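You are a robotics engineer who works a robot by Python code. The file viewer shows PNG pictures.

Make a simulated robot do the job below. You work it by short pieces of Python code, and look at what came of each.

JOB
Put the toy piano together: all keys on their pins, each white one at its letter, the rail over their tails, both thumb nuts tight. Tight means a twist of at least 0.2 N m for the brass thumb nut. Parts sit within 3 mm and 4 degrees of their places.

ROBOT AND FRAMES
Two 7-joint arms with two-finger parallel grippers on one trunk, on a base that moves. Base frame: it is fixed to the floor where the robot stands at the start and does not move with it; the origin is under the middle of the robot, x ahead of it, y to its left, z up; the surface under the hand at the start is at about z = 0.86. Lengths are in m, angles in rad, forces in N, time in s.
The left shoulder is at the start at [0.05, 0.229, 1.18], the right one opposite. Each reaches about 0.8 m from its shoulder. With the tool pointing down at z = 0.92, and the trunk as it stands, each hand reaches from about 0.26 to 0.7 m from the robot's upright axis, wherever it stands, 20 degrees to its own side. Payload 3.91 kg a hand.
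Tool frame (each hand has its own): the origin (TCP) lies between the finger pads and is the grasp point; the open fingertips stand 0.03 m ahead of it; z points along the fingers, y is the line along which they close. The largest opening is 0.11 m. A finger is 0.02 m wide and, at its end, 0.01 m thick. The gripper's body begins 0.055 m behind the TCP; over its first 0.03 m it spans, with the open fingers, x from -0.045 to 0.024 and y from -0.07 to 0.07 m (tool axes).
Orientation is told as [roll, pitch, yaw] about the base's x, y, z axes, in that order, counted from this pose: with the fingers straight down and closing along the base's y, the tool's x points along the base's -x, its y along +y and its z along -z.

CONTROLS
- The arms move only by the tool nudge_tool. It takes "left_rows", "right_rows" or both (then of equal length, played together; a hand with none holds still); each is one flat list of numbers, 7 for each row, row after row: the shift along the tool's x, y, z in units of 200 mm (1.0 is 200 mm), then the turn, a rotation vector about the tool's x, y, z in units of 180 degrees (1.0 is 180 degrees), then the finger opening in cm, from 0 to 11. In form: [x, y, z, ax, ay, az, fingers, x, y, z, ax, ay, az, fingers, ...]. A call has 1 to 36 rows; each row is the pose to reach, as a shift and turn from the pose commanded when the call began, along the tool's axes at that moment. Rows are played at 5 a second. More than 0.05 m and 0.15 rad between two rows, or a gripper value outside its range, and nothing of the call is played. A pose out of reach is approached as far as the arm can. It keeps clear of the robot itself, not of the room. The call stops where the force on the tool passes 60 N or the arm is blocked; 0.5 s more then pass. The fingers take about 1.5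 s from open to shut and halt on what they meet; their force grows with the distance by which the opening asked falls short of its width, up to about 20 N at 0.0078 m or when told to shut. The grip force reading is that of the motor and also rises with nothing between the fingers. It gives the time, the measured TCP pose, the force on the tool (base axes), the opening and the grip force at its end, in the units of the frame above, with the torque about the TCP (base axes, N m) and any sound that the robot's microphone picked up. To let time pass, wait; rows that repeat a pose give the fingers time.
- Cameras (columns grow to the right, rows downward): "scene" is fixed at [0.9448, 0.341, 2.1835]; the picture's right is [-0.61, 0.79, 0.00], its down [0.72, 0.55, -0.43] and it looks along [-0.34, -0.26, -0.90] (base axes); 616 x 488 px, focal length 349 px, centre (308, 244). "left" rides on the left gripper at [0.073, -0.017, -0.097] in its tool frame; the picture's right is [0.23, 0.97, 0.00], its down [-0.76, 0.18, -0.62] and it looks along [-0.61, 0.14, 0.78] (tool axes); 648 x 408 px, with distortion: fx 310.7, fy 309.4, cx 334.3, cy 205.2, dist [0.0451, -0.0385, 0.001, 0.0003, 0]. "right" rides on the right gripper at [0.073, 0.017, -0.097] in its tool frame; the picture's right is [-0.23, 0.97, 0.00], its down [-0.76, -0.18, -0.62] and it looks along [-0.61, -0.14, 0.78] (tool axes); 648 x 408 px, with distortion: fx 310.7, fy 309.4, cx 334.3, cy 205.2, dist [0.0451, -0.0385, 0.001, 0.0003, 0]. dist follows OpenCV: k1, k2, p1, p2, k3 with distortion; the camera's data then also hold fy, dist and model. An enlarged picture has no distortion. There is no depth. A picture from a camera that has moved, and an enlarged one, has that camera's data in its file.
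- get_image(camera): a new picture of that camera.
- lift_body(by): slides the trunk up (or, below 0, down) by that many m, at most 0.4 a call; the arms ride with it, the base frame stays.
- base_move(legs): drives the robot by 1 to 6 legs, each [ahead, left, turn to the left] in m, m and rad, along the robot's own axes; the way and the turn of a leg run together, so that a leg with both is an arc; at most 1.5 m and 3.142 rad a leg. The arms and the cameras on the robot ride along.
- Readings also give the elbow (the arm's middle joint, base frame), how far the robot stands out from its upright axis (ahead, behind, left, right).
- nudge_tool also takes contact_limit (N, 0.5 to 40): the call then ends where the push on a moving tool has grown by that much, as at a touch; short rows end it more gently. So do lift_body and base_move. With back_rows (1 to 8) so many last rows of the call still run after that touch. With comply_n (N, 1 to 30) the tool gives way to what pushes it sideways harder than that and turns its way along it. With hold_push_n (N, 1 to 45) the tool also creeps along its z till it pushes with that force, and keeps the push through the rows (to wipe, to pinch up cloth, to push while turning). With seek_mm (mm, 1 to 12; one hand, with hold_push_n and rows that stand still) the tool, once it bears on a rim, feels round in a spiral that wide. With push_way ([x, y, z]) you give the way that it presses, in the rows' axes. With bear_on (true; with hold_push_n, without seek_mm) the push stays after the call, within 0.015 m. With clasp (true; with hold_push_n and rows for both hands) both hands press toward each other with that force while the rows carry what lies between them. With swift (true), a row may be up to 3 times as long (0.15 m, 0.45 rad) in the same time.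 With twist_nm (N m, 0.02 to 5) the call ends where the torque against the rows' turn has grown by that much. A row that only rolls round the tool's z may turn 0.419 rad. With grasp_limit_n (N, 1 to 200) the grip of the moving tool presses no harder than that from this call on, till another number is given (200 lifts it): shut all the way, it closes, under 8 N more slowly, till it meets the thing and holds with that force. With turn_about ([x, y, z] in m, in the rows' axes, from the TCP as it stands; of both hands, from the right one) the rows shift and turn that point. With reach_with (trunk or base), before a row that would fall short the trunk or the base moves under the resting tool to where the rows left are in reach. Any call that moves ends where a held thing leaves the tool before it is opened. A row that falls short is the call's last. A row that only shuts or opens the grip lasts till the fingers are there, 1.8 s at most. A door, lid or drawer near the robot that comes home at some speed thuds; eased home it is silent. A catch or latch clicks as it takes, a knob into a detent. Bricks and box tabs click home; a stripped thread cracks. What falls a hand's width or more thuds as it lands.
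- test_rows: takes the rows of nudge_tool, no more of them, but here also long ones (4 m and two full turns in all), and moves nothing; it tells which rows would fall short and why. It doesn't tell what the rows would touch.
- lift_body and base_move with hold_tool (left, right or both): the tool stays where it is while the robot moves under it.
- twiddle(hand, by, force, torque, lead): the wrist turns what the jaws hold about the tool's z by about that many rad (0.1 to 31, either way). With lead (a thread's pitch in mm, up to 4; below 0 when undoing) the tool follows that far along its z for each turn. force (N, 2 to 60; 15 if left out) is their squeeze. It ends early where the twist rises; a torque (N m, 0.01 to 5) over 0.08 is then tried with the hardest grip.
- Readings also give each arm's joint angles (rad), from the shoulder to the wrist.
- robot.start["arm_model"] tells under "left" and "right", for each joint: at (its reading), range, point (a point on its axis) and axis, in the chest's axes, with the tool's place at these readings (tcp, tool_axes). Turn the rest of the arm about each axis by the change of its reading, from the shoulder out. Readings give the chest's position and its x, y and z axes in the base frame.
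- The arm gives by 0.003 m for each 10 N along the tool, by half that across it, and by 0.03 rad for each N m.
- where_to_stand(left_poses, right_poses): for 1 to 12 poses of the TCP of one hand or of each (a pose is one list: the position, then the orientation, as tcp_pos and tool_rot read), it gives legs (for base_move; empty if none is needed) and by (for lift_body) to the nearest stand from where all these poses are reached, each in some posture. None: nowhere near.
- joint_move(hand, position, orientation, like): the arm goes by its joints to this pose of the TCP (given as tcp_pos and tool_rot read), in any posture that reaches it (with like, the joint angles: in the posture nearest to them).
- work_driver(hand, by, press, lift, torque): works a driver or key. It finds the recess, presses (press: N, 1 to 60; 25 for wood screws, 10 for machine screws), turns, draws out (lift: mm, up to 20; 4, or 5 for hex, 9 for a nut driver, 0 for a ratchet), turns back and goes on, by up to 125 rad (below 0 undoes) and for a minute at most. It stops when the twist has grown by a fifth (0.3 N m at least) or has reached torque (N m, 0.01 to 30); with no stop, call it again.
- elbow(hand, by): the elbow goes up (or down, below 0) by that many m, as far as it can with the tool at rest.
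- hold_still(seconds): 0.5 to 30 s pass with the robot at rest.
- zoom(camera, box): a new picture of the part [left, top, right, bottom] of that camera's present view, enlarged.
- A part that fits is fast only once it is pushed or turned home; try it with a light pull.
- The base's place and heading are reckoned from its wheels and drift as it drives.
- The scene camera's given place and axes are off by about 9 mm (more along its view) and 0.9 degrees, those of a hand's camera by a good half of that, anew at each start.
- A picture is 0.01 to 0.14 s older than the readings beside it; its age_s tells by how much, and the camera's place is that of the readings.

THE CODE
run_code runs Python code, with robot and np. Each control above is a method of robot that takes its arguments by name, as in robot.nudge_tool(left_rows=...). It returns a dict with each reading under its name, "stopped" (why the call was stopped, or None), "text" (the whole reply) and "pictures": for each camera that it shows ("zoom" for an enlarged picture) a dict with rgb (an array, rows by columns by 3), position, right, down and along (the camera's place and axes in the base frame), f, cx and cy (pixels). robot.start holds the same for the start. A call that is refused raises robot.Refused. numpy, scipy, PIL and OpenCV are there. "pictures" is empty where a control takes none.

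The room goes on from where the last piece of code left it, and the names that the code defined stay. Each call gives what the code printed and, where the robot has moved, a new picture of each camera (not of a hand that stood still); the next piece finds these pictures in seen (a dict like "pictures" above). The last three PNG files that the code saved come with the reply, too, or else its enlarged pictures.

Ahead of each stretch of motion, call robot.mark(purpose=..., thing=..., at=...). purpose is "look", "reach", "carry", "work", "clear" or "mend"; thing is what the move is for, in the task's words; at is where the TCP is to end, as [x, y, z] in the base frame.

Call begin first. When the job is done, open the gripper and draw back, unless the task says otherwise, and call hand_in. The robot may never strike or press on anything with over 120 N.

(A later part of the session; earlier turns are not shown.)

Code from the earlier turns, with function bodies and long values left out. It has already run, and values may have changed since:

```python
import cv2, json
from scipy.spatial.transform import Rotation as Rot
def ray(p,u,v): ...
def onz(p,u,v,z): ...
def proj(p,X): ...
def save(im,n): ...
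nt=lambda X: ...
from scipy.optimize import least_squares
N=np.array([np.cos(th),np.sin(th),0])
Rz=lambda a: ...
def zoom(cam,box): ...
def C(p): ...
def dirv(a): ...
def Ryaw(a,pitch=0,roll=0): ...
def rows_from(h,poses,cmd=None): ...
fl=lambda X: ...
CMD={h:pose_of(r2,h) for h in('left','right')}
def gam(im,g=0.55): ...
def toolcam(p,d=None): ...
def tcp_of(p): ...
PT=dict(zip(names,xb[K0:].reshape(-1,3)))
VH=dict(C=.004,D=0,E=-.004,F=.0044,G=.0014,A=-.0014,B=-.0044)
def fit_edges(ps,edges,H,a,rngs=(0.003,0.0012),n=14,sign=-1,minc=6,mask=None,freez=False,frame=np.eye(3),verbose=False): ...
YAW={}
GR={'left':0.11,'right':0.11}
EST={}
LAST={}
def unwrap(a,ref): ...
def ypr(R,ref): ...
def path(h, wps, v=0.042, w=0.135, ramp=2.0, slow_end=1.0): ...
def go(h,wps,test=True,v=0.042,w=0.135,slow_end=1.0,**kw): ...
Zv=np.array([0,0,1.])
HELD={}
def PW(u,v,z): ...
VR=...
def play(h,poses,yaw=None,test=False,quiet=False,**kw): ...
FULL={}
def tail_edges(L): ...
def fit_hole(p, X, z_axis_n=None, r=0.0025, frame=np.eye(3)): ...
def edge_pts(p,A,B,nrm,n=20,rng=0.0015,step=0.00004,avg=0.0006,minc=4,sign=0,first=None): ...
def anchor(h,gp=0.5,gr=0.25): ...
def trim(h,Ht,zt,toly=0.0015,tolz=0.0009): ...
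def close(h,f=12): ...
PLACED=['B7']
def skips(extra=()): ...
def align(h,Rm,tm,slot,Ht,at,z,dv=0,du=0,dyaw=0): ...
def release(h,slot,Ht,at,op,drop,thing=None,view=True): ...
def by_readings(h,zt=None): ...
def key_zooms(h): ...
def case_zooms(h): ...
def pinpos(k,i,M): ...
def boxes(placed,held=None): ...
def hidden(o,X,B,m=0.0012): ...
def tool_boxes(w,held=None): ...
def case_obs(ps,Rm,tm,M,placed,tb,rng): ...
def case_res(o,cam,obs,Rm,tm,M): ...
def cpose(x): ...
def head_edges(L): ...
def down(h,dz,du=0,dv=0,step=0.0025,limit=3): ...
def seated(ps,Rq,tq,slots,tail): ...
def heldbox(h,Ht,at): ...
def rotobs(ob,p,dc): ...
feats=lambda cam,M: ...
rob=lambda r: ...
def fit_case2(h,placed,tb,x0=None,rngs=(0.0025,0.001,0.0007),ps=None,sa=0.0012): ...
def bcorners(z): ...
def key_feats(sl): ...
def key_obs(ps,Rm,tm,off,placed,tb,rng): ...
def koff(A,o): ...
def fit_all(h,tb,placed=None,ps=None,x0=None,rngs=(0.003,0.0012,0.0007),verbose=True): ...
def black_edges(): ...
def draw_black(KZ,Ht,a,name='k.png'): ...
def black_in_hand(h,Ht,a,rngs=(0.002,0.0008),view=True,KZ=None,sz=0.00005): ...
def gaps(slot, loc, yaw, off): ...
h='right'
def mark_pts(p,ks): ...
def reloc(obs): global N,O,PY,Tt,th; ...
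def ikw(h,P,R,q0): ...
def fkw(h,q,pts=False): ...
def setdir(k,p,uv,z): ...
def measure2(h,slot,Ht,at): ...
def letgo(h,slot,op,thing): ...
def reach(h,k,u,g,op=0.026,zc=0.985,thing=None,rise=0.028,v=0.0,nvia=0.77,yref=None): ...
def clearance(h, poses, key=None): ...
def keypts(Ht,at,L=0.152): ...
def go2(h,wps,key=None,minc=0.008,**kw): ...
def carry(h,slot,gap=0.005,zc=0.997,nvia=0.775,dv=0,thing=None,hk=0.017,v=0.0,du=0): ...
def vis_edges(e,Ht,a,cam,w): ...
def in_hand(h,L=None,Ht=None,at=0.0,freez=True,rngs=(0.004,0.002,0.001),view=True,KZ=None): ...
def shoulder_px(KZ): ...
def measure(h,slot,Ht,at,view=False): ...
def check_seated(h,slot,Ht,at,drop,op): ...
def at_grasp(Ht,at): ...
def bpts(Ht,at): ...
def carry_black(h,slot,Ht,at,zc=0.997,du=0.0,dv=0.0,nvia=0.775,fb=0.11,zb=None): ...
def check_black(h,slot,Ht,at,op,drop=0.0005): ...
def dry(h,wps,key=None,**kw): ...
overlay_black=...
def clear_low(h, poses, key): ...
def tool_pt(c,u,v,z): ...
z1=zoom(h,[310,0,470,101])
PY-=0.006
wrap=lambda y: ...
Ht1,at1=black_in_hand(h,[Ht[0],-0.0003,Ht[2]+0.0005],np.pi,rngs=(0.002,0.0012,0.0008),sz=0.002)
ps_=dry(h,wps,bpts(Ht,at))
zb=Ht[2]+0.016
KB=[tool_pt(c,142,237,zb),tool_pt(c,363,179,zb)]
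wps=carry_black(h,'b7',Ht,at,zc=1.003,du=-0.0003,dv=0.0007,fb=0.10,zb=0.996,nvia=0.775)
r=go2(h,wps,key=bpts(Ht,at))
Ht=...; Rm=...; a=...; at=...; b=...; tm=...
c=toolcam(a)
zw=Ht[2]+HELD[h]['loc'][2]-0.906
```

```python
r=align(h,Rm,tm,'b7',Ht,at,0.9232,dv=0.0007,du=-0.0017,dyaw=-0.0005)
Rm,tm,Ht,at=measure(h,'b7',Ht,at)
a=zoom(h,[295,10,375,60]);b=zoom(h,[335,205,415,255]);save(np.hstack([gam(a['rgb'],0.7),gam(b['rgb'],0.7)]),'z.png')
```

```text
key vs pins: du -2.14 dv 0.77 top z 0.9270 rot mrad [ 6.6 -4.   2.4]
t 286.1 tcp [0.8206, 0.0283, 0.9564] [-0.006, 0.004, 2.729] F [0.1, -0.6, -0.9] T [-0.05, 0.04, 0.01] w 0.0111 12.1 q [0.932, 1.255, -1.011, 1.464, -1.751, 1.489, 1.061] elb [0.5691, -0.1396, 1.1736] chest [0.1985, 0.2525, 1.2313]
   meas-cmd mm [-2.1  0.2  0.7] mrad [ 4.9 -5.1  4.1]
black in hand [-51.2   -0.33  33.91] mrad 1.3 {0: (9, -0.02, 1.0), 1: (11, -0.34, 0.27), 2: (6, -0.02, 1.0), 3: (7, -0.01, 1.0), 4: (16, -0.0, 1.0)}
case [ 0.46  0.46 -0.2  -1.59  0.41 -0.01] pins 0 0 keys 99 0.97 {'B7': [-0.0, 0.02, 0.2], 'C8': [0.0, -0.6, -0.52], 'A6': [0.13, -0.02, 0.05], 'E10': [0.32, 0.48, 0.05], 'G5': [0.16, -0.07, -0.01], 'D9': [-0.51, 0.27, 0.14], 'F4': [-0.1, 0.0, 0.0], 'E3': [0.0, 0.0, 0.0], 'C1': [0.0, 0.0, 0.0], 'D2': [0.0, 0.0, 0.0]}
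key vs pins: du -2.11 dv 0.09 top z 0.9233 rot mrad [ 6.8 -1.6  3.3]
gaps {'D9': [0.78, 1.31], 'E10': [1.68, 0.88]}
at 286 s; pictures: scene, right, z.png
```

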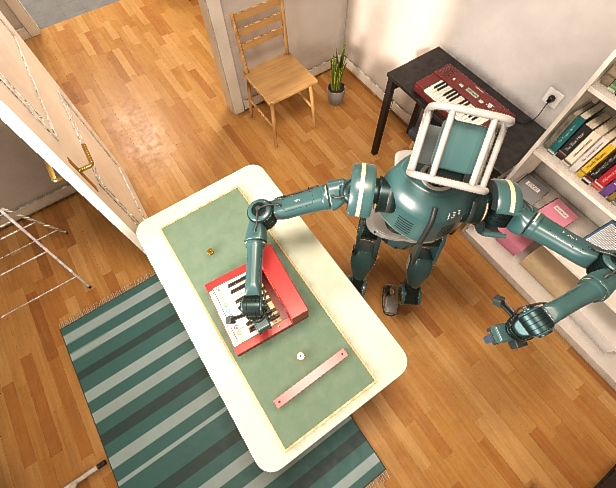

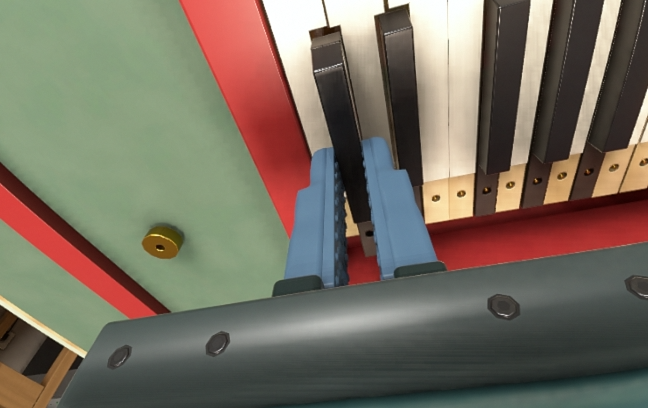

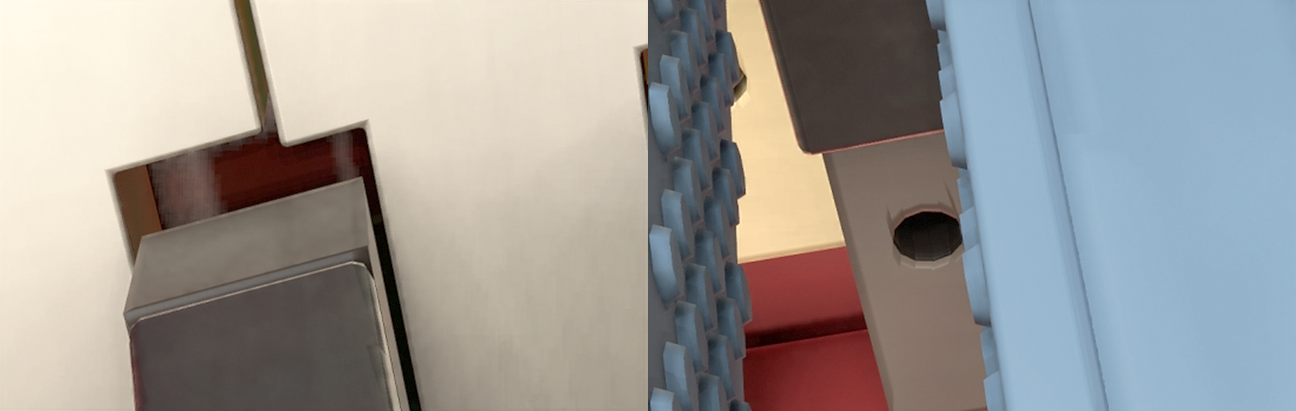

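```python
P,R=CMD[h];d=dirv(PY)*(0.0006)+dirv(PY+np.pi/2)*(0.0005);R1=Rz(-0.003)@R
poses=[(P+d,R1,0),(P+d-Zv*0.0008,R1,0)]+[(P+d-Zv*z,R1,0) for z in np.linspace(0.0025,0.018,7)]
r=play(h,poses,contact_limit=3.5)
Rm,tm,Ht,at=measure(h,'b7',Ht,at)
a=zoom(h,[295,10,375,60]);b=zoom(h,[335,205,415,255]);save(np.hstack([gam(a['rgb'],0.7),gam(b['rgb'],0.7)]),'z.png')
```

```text
t 288.3 tcp [0.8221, 0.0295, 0.9388] [-0.007, 0.004, 2.722] F [0.4, 0.3, -0.9] T [-0.03, 0.01, -0.01] w 0.0111 11.7 q [0.904, 1.241, -1.021, 1.442, -1.761, 1.45, 1.063] elb [0.5718, -0.1341, 1.1695] chest [0.1985, 0.2525, 1.2313]
   meas-cmd mm [-1.3  0.5  2.6] mrad [ 5.1 -6.6 -0.2]
black in hand [-51.2   -0.12  33.91] mrad 5.8 {0: (9, 0.49, 0.11), 1: (9, -0.44, 0.11), 2: (6, -0.0, 1.0), 3: (7, 0.48, 0.29), 4: (16, -0.0, 1.0)}
case [ 1.12  0.27  1.38 -0.82  0.56 -0.37] pins 0 0 keys 88 0.98 {'B7': [-0.03, 0.04, 0.16], 'C8': [-0.03, -0.59, -0.6], 'A6': [0.1, -0.07, -0.01], 'E10': [0.32, 0.54, 0.16], 'G5': [0.14, -0.06, -0.01], 'D9': [-0.49, 0.27, 0.18], 'F4': [0.0, 0.0, 0.0], 'E3': [0.0, 0.0, 0.0], 'C1': [0.0, 0.0, 0.0], 'D2': [0.0, 0.0, 0.0]}
key vs pins: du -1.32 dv 0.97 top z 0.9060 rot mrad [ 7.  -3.9 -0.5]
gaps {'D9': [1.74, 1.78], 'E10': [0.79, 0.49]}
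at 288 s; pictures: scene, right, z.png
```

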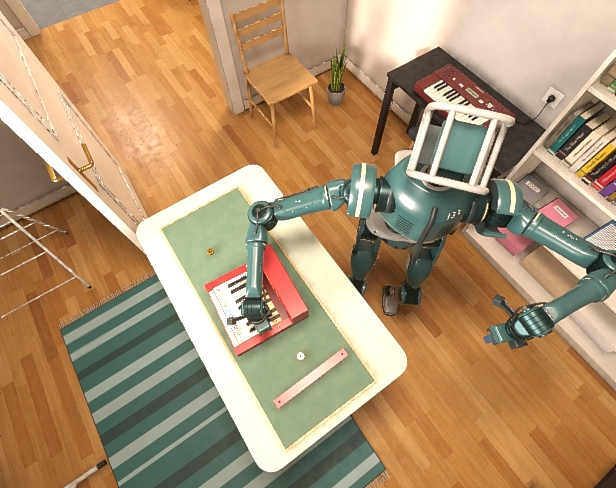

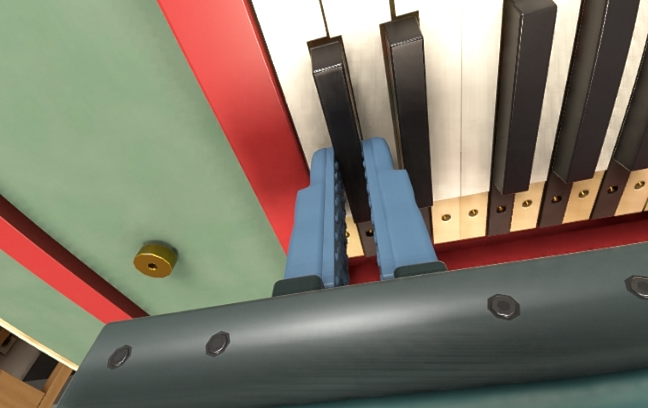

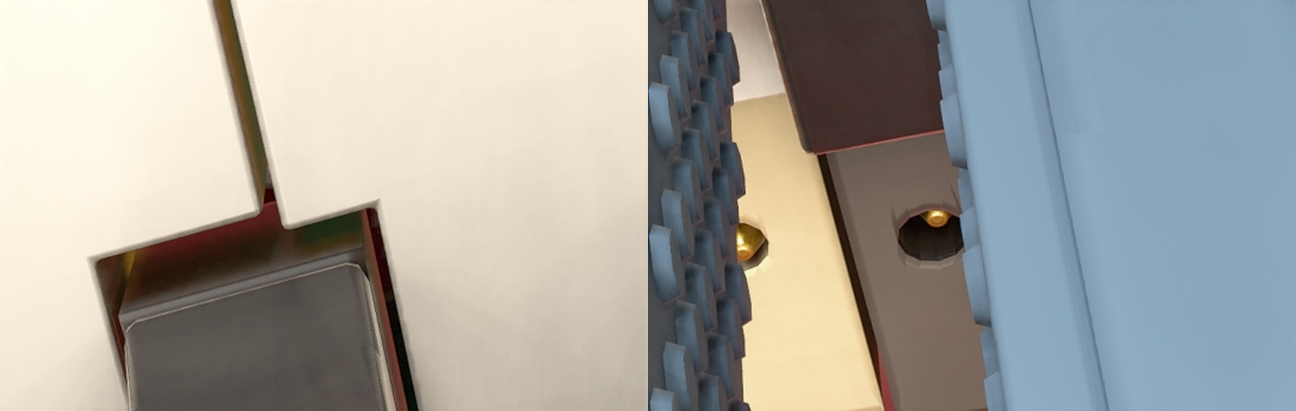

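```python
r=letgo(h,'b7',0.0155,'black key')
Rq,tq,off,xq,_=fit_all(h,tool_boxes(0.0155),verbose=True)
overlay_black(h,Rq,tq,Ht+[0,0,1],at,'b7',[[280,0,480,125],[330,160,570,310]])
z=zoom('scene',[262,335,364,416]);save(z['rgb'],'s.png');ZR=z
z=zoom(h,[0,170,200,330]);save(z['rgb'],'r.png')
```

```text
t 288.9 tcp [0.822, 0.0295, 0.9387] [-0.007, 0.002, 2.722] F [0.0, -1.3, 0.3] T [-0.04, 0.02, 0.02] w 0.0159 0.0 q [0.904, 1.239, -1.021, 1.442, -1.761, 1.45, 1.063] elb [0.5718, -0.1341, 1.1695] chest [0.1984, 0.2526, 1.2313]
   > right_mean force: [0.18, -0.15, 0.06]
   meas-cmd mm [-1.4  0.5  2.5] mrad [ 5.4 -5.6 -0.2]
case [ 1.07  0.29  1.51 -0.58  0.58 -0.44] pins 0 0 keys 83 0.98 {'B7': [-0.03, 0.06, 0.13], 'C8': [-0.03, -0.6, -0.6], 'A6': [0.1, -0.04, 0.01], 'E10': [0.32, 0.46, 0.15], 'G5': [0.14, -0.06, -0.01], 'D9': [-0.49, 0.31, 0.2], 'F4': [0.0, 0.0, 0.0], 'E3': [0.0, 0.0, 0.0], 'C1': [0.0, 0.0, 0.0], 'D2': [0.0, 0.0, 0.0]}
at 289 s; pictures: scene, right, o.png, s.png, r.png
```

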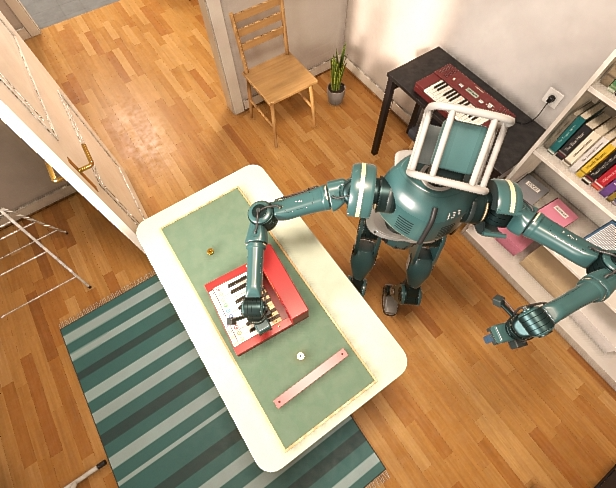

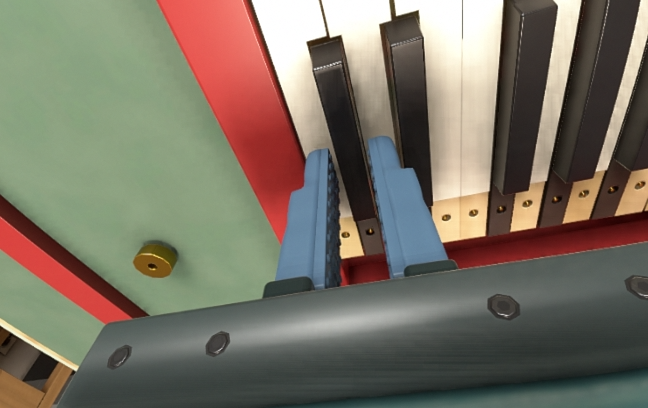

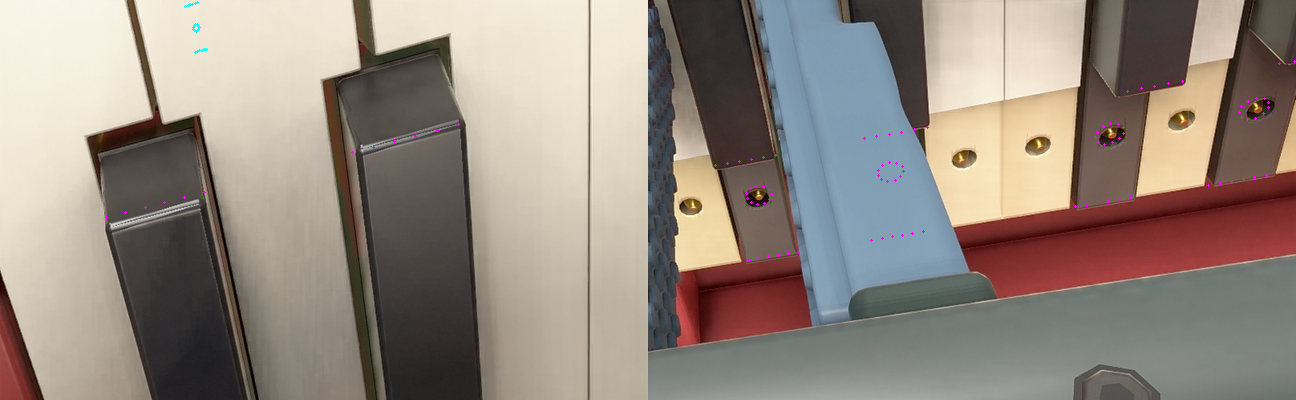

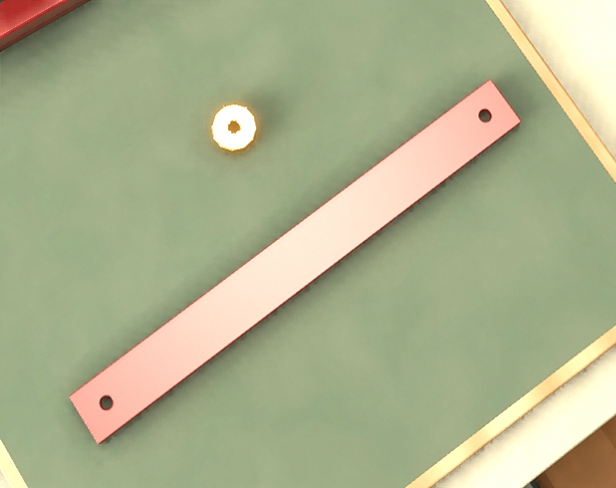

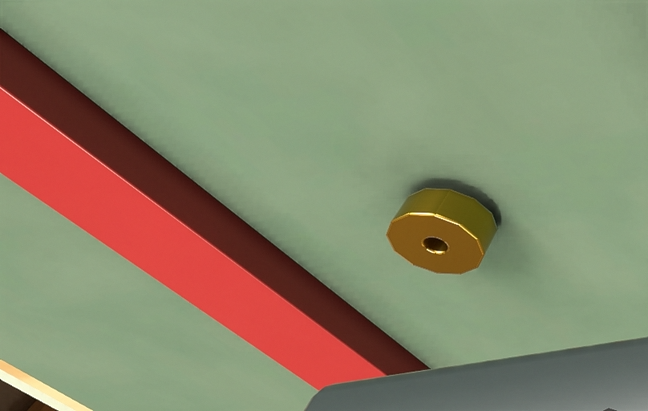

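```python
CH=np.array(r['chest position']);HD=np.arctan2(r['chest axes'][0][1],r['chest axes'][0][0]) if np.ndim(r['chest axes'])==2 else None;print(CH,HD)
RW=0.014;RH=0.1337
ra=np.arctan2(*(PT['railF']-PT['railN'])[1::-1]);rc=PT['railF']-dirv(ra)*RH;rc[2]=0.882
E=[([-0.14,s*RW,0],[0.14,s*RW,0],[0,s,0]) for s in(1,-1)]
for ps,nm in (([C(z1)],'z1'),([C(z)],'now'),([C(z1),C(z)],'both')):
    print(nm,fit_edges(ps,E,rc,ra,rngs=(0.003,0.0012),n=60,sign=0,verbose=True,freez=nm=='both'))
print(rc,ra)
c=C(ZR);hs=[fit_hole(c,onz(c,*uv,0.882)[0] if np.ndim(onz(c,*uv,0.882))>1 else onz(c,*uv,0.882),r=0.004) for uv in((106,402),(485,116))];print(hs)
if all(hs): print(np.linalg.norm(hs[0][0]-hs[1][0]))
```

```text
[0.1984 0.2526 1.2313] 0.4871279719688534
[(0, 15, -0.01), (1, 15, 0.01)] grow 0.79
z1 (array([0.86014874, 0.27763652, 0.882     ]), np.float64(-0.3190039485393744))
[(1, 28, 0.0)] grow -0.0
now (array([0.86096578, 0.28028711, 0.882     ]), np.float64(-0.3185679800588156))
[(0, 15, 0.01), (1, 14, 0.04), (0, 24, -0.02), (1, 28, 0.0)] grow 0.64
both (array([0.86000963, 0.27721367, 0.88435794]), np.float64(-0.3178000639787586))
[0.8601192  0.27754708 0.882     ] -0.3159804224080498
[(array([0.98304746, 0.25651898, 0.882     ]), np.float64(0.003847757033910144), 24), (array([0.72619658, 0.33334858, 0.882     ]), np.float64(0.0038642224821117416), 24)]
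0.2680954386532407
at 289 s; pictures: none, as the robot has not moved
```

```python
ra=-0.3185;rc=np.array([0.8601,0.2774,0.8835]);RW=0.0147
G=rc-dirv(ra)*0.050;G[2]=0.9035;y=unwrap(ra-np.pi,YAW[h]);P0=CMD[h][0];y0=YAW[h];dy=y-y0
M=(P0+G)/2;M[2]=0.985;M+=N*0.02
A=P0+0.14*(M-P0);A[2]=0.977;Bq=G+0.14*(M-G);Bq[2]=0.962
wps=[(P0+Zv*0.028,y0,GR[h]),(A,y0+0.07*dy,0.02),(M,y0+0.5*dy,0.044),(Bq,y0+0.94*dy,0.044),(G+Zv*0.028,y,0.044),(G,y,0.044)]
robot.mark(purpose='reach',thing='rail',at=fl(G))
r=go2(h,wps)
if r:
    X=EST[h][1].T@(rc-dirv(ra)*RH-EST[h][0]);print('near hole by readings',(X*1e3).round(1))
    KZ=[zoom(h,b) for b in ([230,0,430,126],[250,100,450,226],[320,225,428,293])]
    save(np.hstack([p['rgb'][:400] for p in KZ]),'k.png')
```

```text
clearance 33 mm at row 2 of 12 [-0.01  0.03  0.03]
t 291.8 tcp [0.8115, 0.294, 0.9045] [-0.004, 0.007, 2.822] F [0.6, 0.3, 0.3] T [0.02, -0.02, -0.01] w 0.0445 0.1 q [1.089, 0.581, -1.161, 1.183, -1.993, 1.531, 1.335] elb [0.635, 0.052, 1.1149] chest [0.1984, 0.2526, 1.2313]
   meas-cmd mm [-0.7  2.   1.3] mrad [ 1.1 -6.6 -1.7]
near hole by readings [-82.5   1.9  20.8]
at 292 s; pictures: scene, right, k.png
```

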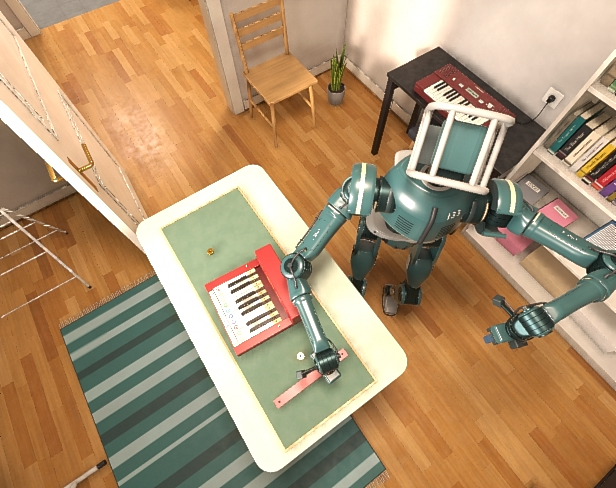

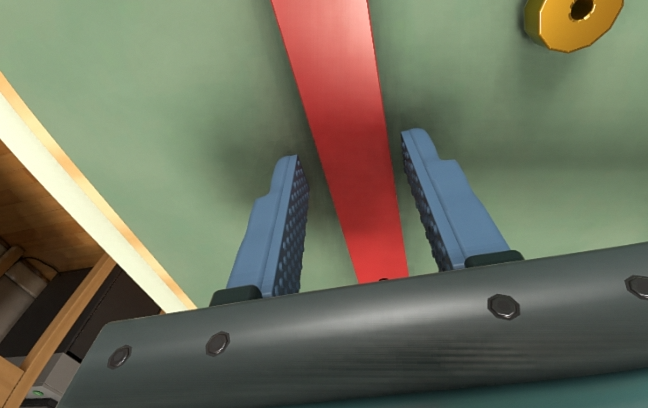

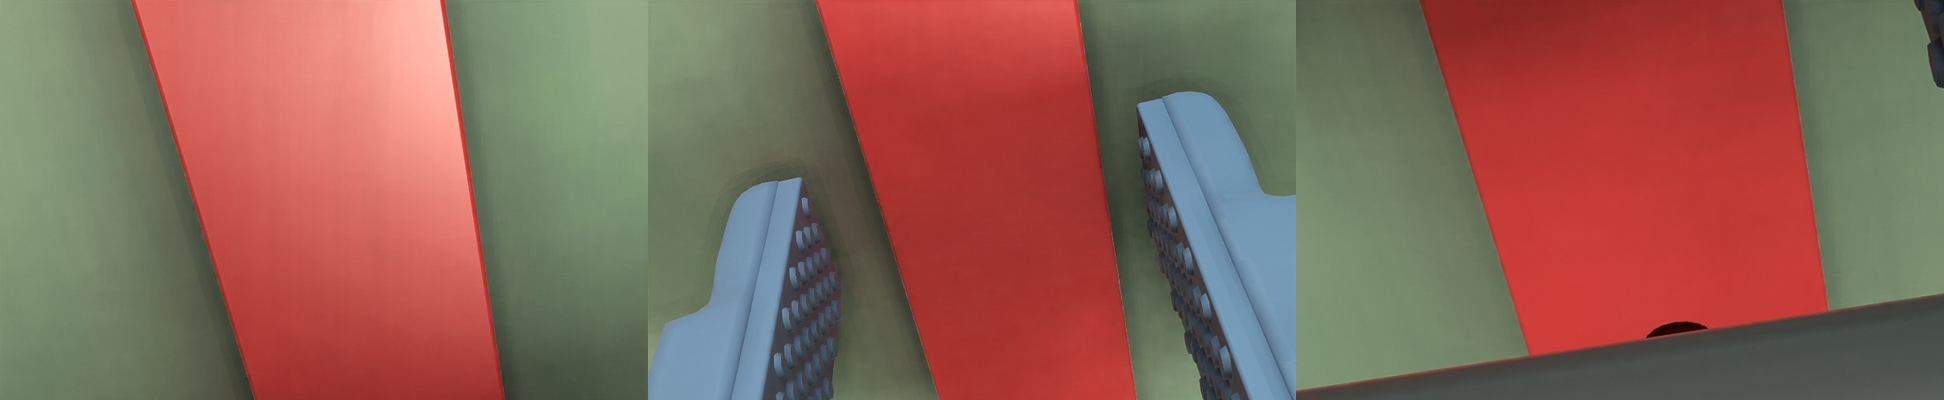

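```python
r=close(h,f=200)
def rail_in_hand(h,x0,W=None,view=True,fixW=True):
    # x: hole x, y, z (top face), yaw, pitch ; edges of the top face and the near rim of the hole
    KZ=[zoom(h,b) for b in ([230,0,430,126],[250,100,450,226],[320,225,428,293])];cs=[toolcam(p) for p in KZ];x=np.array(x0,float);W=W or RW
    w=LAST[h][h+'_width']
    Rr=lambda x:Rot.from_euler('zy',[x[3],x[4]]).as_matrix()
    for rng in(0.002,0.0008):
        R=Rr(x);F=[([u,s*W,0],[0,s,0],0) for u in np.arange(0.004,0.15,0.003) for s in(1,-1)]+[([.004*np.cos(t),.004*np.sin(t),0],[np.cos(t),np.sin(t),0],1) for t in np.linspace(-1.1,1.1,15)]
        X=x[:3]+np.array([f[0] for f in F])@R.T;vis=~hidden(cs[0]['position'],X,tool_boxes(w+0.001)[1:],0.0003);obs=[]
        for c in cs:
            for j in np.where(vis)[0]:
                A,n,g=F[j];e=edge_pts(c,X[j],X[j]+R@[-n[1],n[0],0]*1e-5,R@n,n=1,rng=rng if g==0 else rng*1.3,step=0.00004,avg=0.0002 if g else 0.0006,minc=2,sign=1 if g else 0,first=False)
                if len(e): obs.append((A,n,ray(c,*e[0])[0],g))
        A,n,D,G_=[np.array([o[i] for o in obs],float) for i in range(4)]
        def f(x,raw=False):
            R=Rr(x);o=R.T@(cs[0]['position']-x[:3]);d=D@R;Xs=o+d*((A[:,2]-o[2])/d[:,2])[:,None];r=((Xs-A)*n).sum(1)
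            return r if raw else np.r_[rob(r/(0.0001 if rng<0.0015 else 0.0004)),(x[:3]-x0[:3])/0.005,(x[3:]-x0[3:])/0.05]
        x=least_squares(f,x,x_scale=[.001,.001,.001,.01,.01]).x
    r=f(x,True)*1e3;print('rail in hand',(x*1e3).round(2),'z at tcp',round((x[2]+np.sin(x[4])*x[0])*1e3,2),{int(g):(int((G_==g).sum()),round(float(np.median(r[G_==g])),2),round(float((np.abs(r[G_==g])<0.2).mean()),2)) for g in set(G_)})
    if view:
        ims=[]
        for p,c in zip(KZ,cs):
            im=p['rgb'][:400].copy()
            for A,_,_ in F:
                u,v=proj(c,x[:3]+Rr(x)@A)
                if abs(u)<2000 and abs(v)<2000: cv2.circle(im,(int(round(u)),int(round(v))),1,(0,255,255),-1)
            ims.append(im)
        save(np.hstack(ims),'k.png')
    return x,Rr(x)
xr,Rr_=rail_in_hand(h,np.array([-0.083,0,0.021,0,0]),W=0.014)
xr,Rr_=rail_in_hand(h,np.array([-0.083,0,0.021,0,0]),W=0.0145)
xr,Rr_=rail_in_hand(h,np.array([-0.083,0,0.021,0,0]),W=0.015)
```

```text
t 292.6 tcp [0.8115, 0.2938, 0.9046] [-0.004, 0.007, 2.82] F [0.0, -0.2, -0.5] T [-0.01, 0.02, 0.01] w 0.0293 20.5 q [1.089, 0.581, -1.161, 1.183, -1.993, 1.531, 1.335] elb [0.635, 0.052, 1.1149] chest [0.1984, 0.2526, 1.2313]
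   > right_mean force: [0.06, 0.21, 0.16]
   meas-cmd mm [-0.6  1.8  1.4] mrad [ 1.  -6.8 -2.8]
rail in hand [-72.78   0.48  15.21   2.88  -6.64] z at tcp 15.7 {0: (95, 0.0, 0.86), 1: (15, 0.02, 0.8)}
rail in hand [-77.87   0.16  19.16   2.92  -6.57] z at tcp 19.67 {0: (95, 0.0, 0.91), 1: (15, 0.01, 0.87)}
rail in hand [-82.95  -0.15  23.09   3.    -6.19] z at tcp 23.61 {0: (86, 0.0, 0.9), 1: (15, 0.01, 0.87)}
at 293 s; pictures: scene, right, k.png
```

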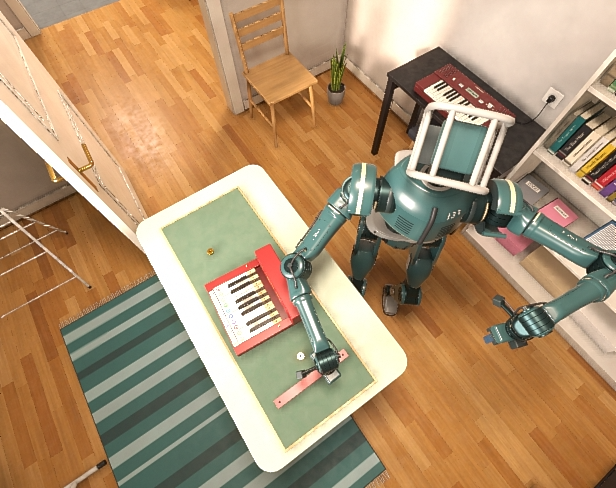

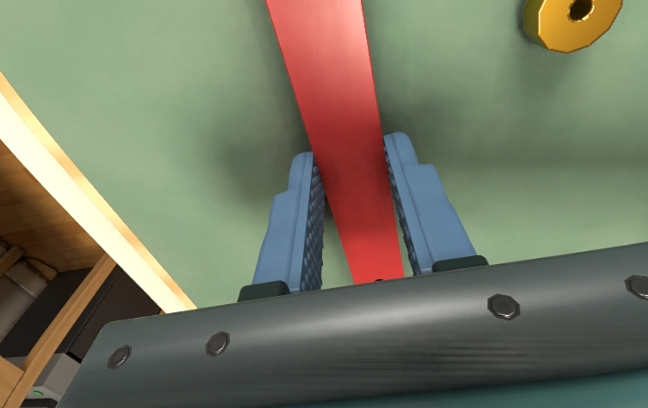

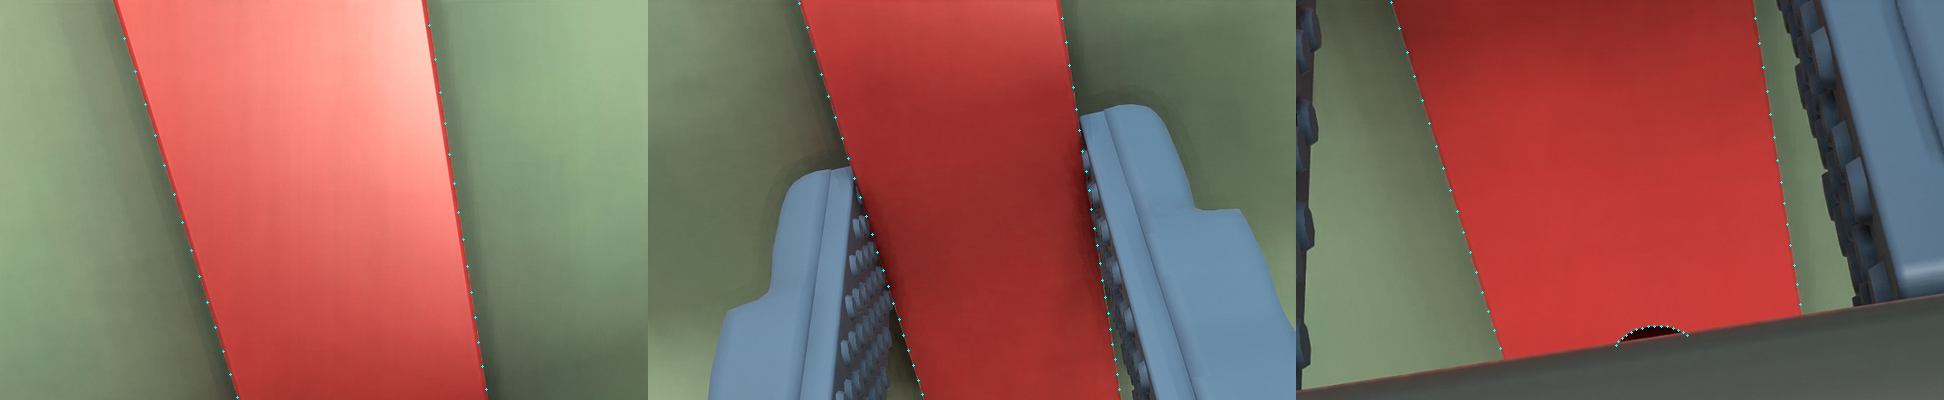

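```python
RW=0.015;xr=np.array([-0.0826,-0.0001,0.0228,0.003,-0.0062]);Rr_=Rot.from_euler('zy',xr[3:]).as_matrix()
def railpts(xr,Rr_): return [xr[:3]+Rr_@[u,s*0.015,z] for u in np.linspace(-0.0145,0.2819,31) for s in(-1,0,1) for z in(0.012,)]
def rail_pose(ztop,du=0,dv=0,dyaw=0):
    Rw=Ryaw(PY-np.pi/2+dyaw);Rt=Rw@Rr_.T;Hn=PW(du,-RH+dv,ztop);return Hn-Rt@xr[:3],Rt
T,Rt=rail_pose(0.9455,du=0.001);yT=ypr(Rt,YAW[h]+1.4);print(T,nt(T),yT)
P0=CMD[h][0];y0=YAW[h];dy=yT[0]-y0;f=lambda a:(y0+a*dy,yT[1]*a,yT[2]*a)
M=(P0+T)/2+N*0.035;M[2]=1.028
A=P0+0.12*(M-P0);A[2]=0.985;Bq=T+0.12*(M-T);Bq[2]=1.008
wpsR=[(P0+Zv*0.028,f(0),0),(A,f(0.06),0),(M,f(0.6),0),(Bq,f(0.97),0),(T,f(1),0)]
poses,y=path(h,wpsR,v=0.036,w=0.11,slow_end=3);clearance(h,poses,railpts(xr,Rr_));clear_low(h,poses,railpts(xr,Rr_));print(len(poses),robot.test_rows(right_rows=rows_from(h,poses))['text'])
print([int(clearance(h,[p_],railpts(xr,Rr_))*1e3) for p_ in poses[-12:]])
```

```text
[ 0.71832633 -0.08633156  0.96921168] (0.706, 0.16) [-1.98225399  0.0062      0.        ]
clearance 5 mm at row 19 of 20 [-0.087 -0.     0.035]
low clearance [169, 167, 156, 136, 116, 98, 85, 80, 81, 83, 77, 74, 72, 68, 64, 58, 47, 32, 22, 16]
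20 every row is in reach
clearance 15 mm at row 0 of 1 [-0.058 -0.     0.035]
clearance 17 mm at row 0 of 1 [-0.058 -0.015  0.035]
clearance 18 mm at row 0 of 1 [-0.077 -0.015  0.035]
clearance 17 mm at row 0 of 1 [-0.097 -0.015  0.035]
clearance 17 mm at row 0 of 1 [-0.097 -0.015  0.035]
clearance 20 mm at row 0 of 1 [-0.097 -0.015  0.035]
clearance 23 mm at row 0 of 1 [-0.01 -0.03  0.03]
clearance 19 mm at row 0 of 1 [-0.01 -0.03  0.03]
clearance 18 mm at row 0 of 1 [-0.01 -0.03  0.03]
clearance 18 mm at row 0 of 1 [-0.01 -0.03  0.03]
clearance 10 mm at row 0 of 1 [-0.087 -0.     0.035]
clearance 5 mm at row 0 of 1 [-0.087 -0.     0.035]
[15, 17, 17, 16, 17, 19, 23, 19, 17, 17, 10, 4]
at 293 s; pictures: scene
```

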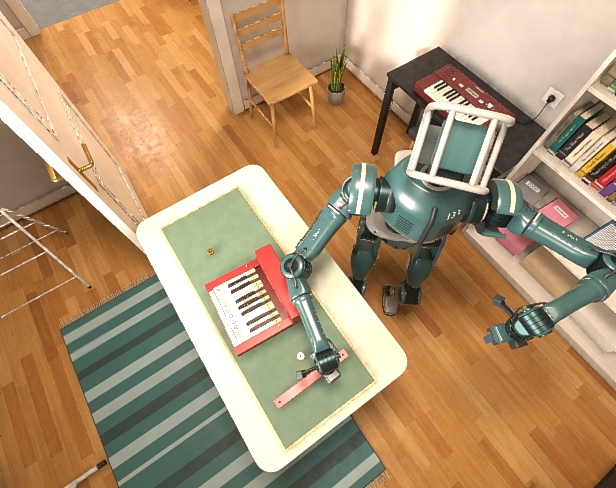

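```python
robot.mark(purpose='carry',thing='rail',at=fl(T-Zv*0.0265))
r=go(h,[(P0+Zv*0.035,f(0.0),0)])
xr2,Rr2=rail_in_hand(h,xr)
```

```text
t 293.7 tcp [0.8119, 0.2928, 0.9392] [-0.004, 0.007, 2.82] F [0.4, -0.5, -0.5] T [0.01, 0.04, 0.0] w 0.0293 20.3 q [1.134, 0.606, -1.143, 1.234, -1.965, 1.6, 1.353] elb [0.6427, 0.0431, 1.1276] chest [0.1985, 0.2526, 1.2313]
   meas-cmd mm [-1.1  0.1  0.4] mrad [ 1.9 -7.4 -3. ]
rail in hand [-82.94  -0.14  23.07   3.02  -7.03] z at tcp 23.66 {0: (86, 0.0, 0.88), 1: (15, 0.0, 0.87)}
at 294 s; pictures: scene, right, k.png
```

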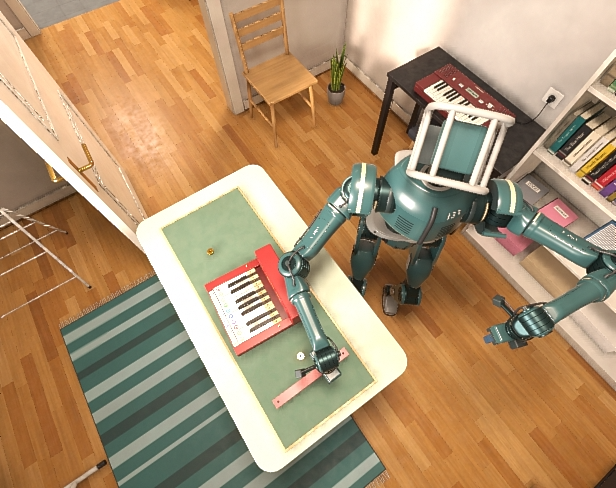

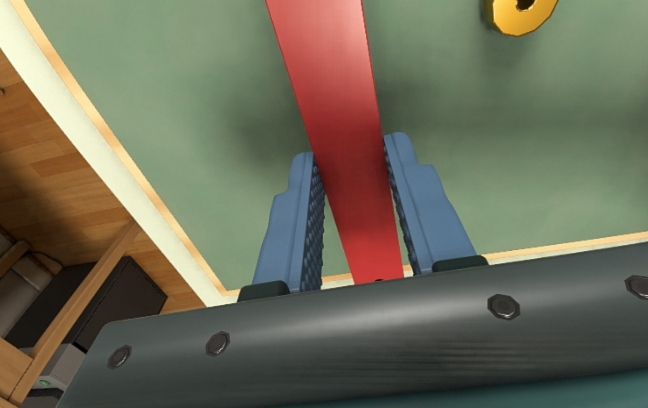

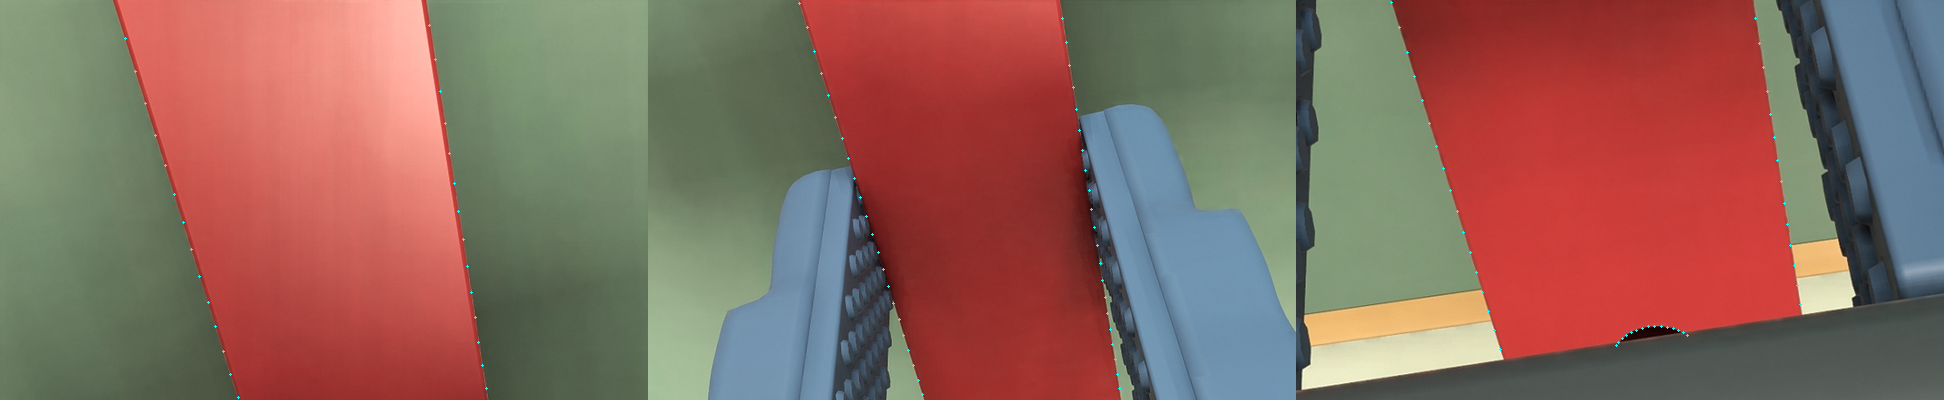

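```python
BL=[233,268,335,349];BRt=[200,225,302,306]
S0L=zoom('scene',BL);S0R=zoom('scene',BRt)
xr[4]=-0.007;Rr_=Rot.from_euler('zy',xr[3:]).as_matrix()
T,Rt=rail_pose(0.9465,du=0.001);yT=ypr(Rt,YAW[h]+1.4)
wpsR=[(A,f(0.06),0),(M,f(0.6),0),(Bq,f(0.97),0),(T,f(1),0)]
poses,y=path(h,wpsR,v=0.036,w=0.11,slow_end=3);cl=clearance(h,poses[:-2],railpts(xr,Rr_))
if cl>0.012:
    r=play(h,poses,y,test=True)
    xr2,Rr2=rail_in_hand(h,xr,view=False)
    S1L=zoom('scene',BL);S1R=zoom('scene',BRt)
    save(np.vstack([np.hstack([S0L['rgb'],S0R['rgb']]),np.hstack([S1L['rgb'],S1R['rgb']])]),'s.png')
```

```text
clearance 12 mm at row 6 of 17 [-0.077  0.015  0.035]
at 294 s; pictures: 1212_zoom.png, 1213_zoom.png
```

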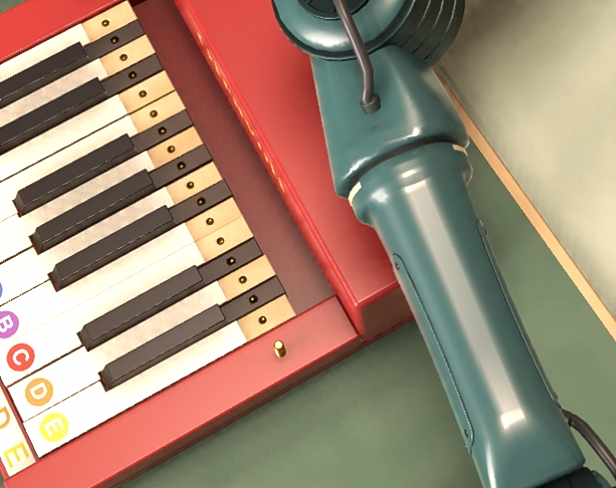

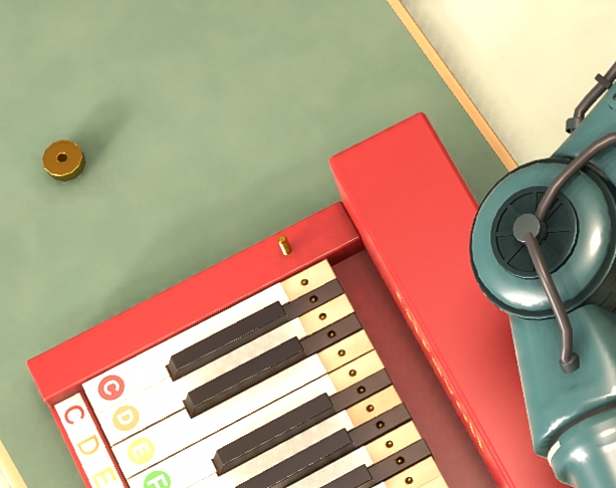

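```python
M=(P0+T)/2+N*0.04;M[2]=1.036;A=P0+0.12*(M-P0);A[2]=0.995;Bq=T+0.12*(M-T);Bq[2]=1.012
wpsR=[(A,f(0.06),0),(M,f(0.6),0),(Bq,f(0.97),0),(T,f(1),0)]
poses,y=path(h,wpsR,v=0.036,w=0.11,slow_end=3);cl=clearance(h,poses[:-2],railpts(xr,Rr_))
if cl>0.014:
    r=play(h,poses,y,test=True)
    xr2,Rr2=rail_in_hand(h,xr,view=False)
    S1L=zoom('scene',BL);S1R=zoom('scene',BRt)
    save(np.vstack([np.hstack([S0L['rgb'],S0R['rgb']]),np.hstack([S1L['rgb'],S1R['rgb']])]),'s.png')
```

```text
clearance 18 mm at row 16 of 17 [-0.01 -0.03  0.03]
t 297.9 tcp [0.7156, -0.0868, 0.9711] [0.007, 0.014, -1.982] F [-0.3, -0.6, 0.2] T [-0.05, 0.07, 0.02] w 0.0293 19.7 q [0.885, 1.792, -1.243, 1.824, -1.515, 1.189, -0.625] elb [0.4628, -0.2156, 1.2684] chest [0.1985, 0.2525, 1.2313]
   meas-cmd mm [-2.   0.3  0.6] mrad [ 2.7 -8.6 -0.6]
rail in hand [-82.56  -0.11  22.73   3.45 -18.35] z at tcp 24.24 {0: (93, -0.01, 0.82), 1: (15, -0.0, 0.87)}
at 298 s; pictures: scene, right, s.png
```

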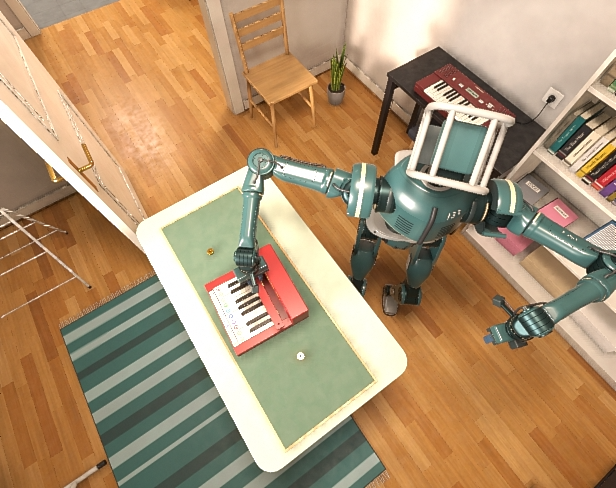

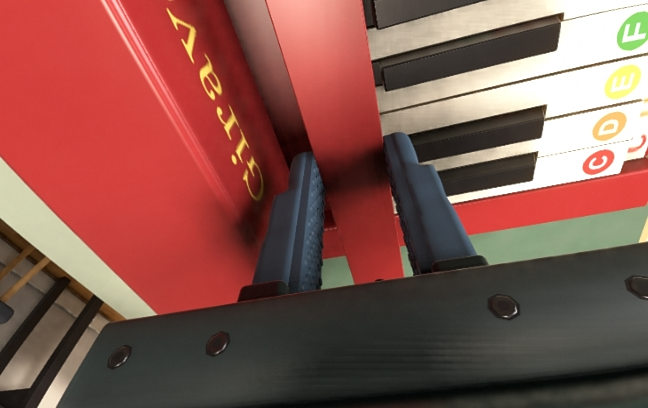

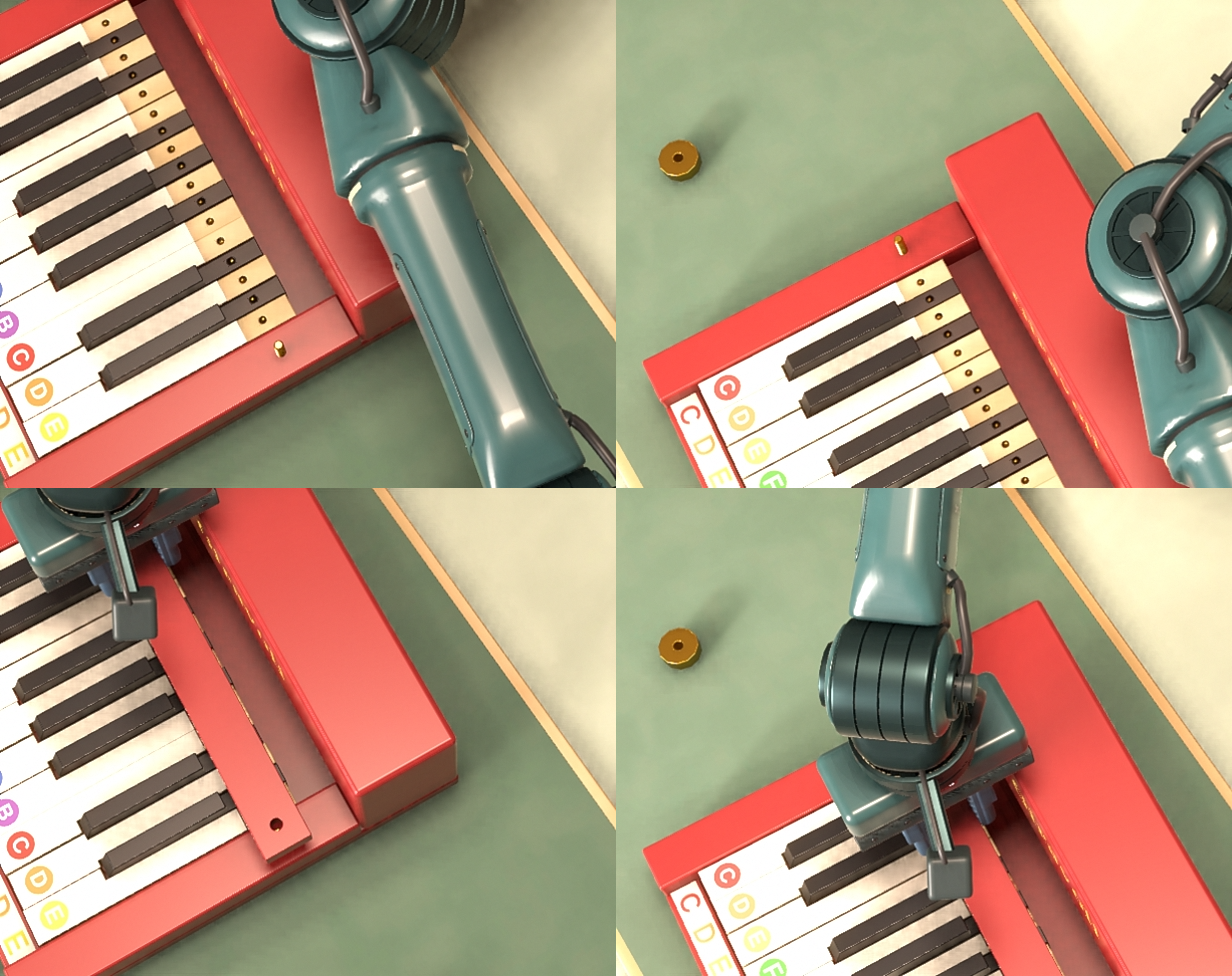

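```python
def rail_box(xr): return [((xr[0]-0.016,-0.016,xr[2]-0.003),(xr[0]+0.283,0.016,xr[2]+0.017))]
def rail_measure(h,xr,verbose=True):
    x,R_=rail_in_hand(h,xr,view=False)
    PS=[zoom(h,b) for b in ([360,0,540,113],[480,0,648,106],[370,95,550,208],[490,90,648,190])]
    Rm,tm,off,xc,_=fit_all(h,tool_boxes(LAST[h][h+'_width'])+rail_box(x),ps=PS,verbose=verbose)
    P,R=tcp_of(FULL[h]);Hh=x[:3]+[0.0004,0,-0.0003]
    L=[Rm.T@(P+R@(Hh+R_@[d,0,0])-tm) for d in(0,2*RH)]
    print('near hole du,dv,z',np.round([L[0][0]*1e3,(L[0][1]+RH)*1e3,L[0][2]*1e3],2),'far',np.round([L[1][0]*1e3,(L[1][1]-RH)*1e3,L[1][2]*1e3],2),'tcp',(Rm.T@(P-tm)).round(4))
    return x,R_,Rm,tm,L,PS
x,R_,Rm,tm,L,PS=rail_measure(h,xr2)
# picture: keys' model edges
ims=[]
for p in PS:
    im=p['rgb'][:400].copy();c=C(p)
    for s in PLACED:
        if s[0]=='b': pts=[[u,VR[s]+v,0.917] for u in(0.0205,0.0955) for v in np.linspace(-.005,.005,5)]
        else: pts=[[0.102,VR[s]+VH[s[0]]+v,0.906] for v in(-0.0113,0.0113)]+[[0.1522,VR[s]+VH[s[0]]+v,0.906] for v in(-0.0113,0,0.0113)]
        for X in pts:
            u,v=proj(c,Rm@np.array(X)+tm)
            if abs(u)<2000 and abs(v)<2000: cv2.circle(im,(int(round(u)),int(round(v))),1,(0,255,255) if s[0]=='b' else (0,0,255),-1)
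    ims.append(im)
save(np.vstack([np.hstack(ims[:2]),np.hstack(ims[2:])]),'a.png')
k=10;cr=lambda im,u,v:cv2.resize(im[v-25:v+25,u-25:u+25],None,fx=k,fy=k,interpolation=cv2.INTER_CUBIC)
save(np.hstack([cr(S0L['rgb'],278,342),cr(S1L['rgb'],278,342),cr(S0R['rgb'],284,245)]),'z.png')
```

```text
rail in hand [-82.57  -0.12  22.74   3.51 -18.99] z at tcp 24.31 {0: (95, -0.01, 0.84), 1: (15, -0.0, 0.87)}
case [ 0.05  1.13  0.23 -1.12 -0.03  0.2 ] pins 0 0 keys 116 1.0 {'B7': [0.0, -0.0, -0.0], 'C8': [0.0, -0.0, 0.0], 'A6': [-0.0, -0.0, 0.0], 'E10': [0.0, -0.0, 0.0], 'G5': [0.0, 0.01, -0.05], 'D9': [-0.0, -0.0, -0.0], 'F4': [-0.0, 0.27, 0.55], 'E3': [0.0, 0.0, 0.11], 'C1': [-0.03, -0.11, -0.08], 'D2': [0.03, -0.17, -0.53]}
near hole du,dv,z [-3.0000e-01 -7.1000e-01  9.4679e+02] far [-8.000e-02 -7.200e-01  9.449e+02] tcp [-6.000e-04 -5.250e-02  9.702e-01]
at 298 s; pictures: a.png, z.png
```

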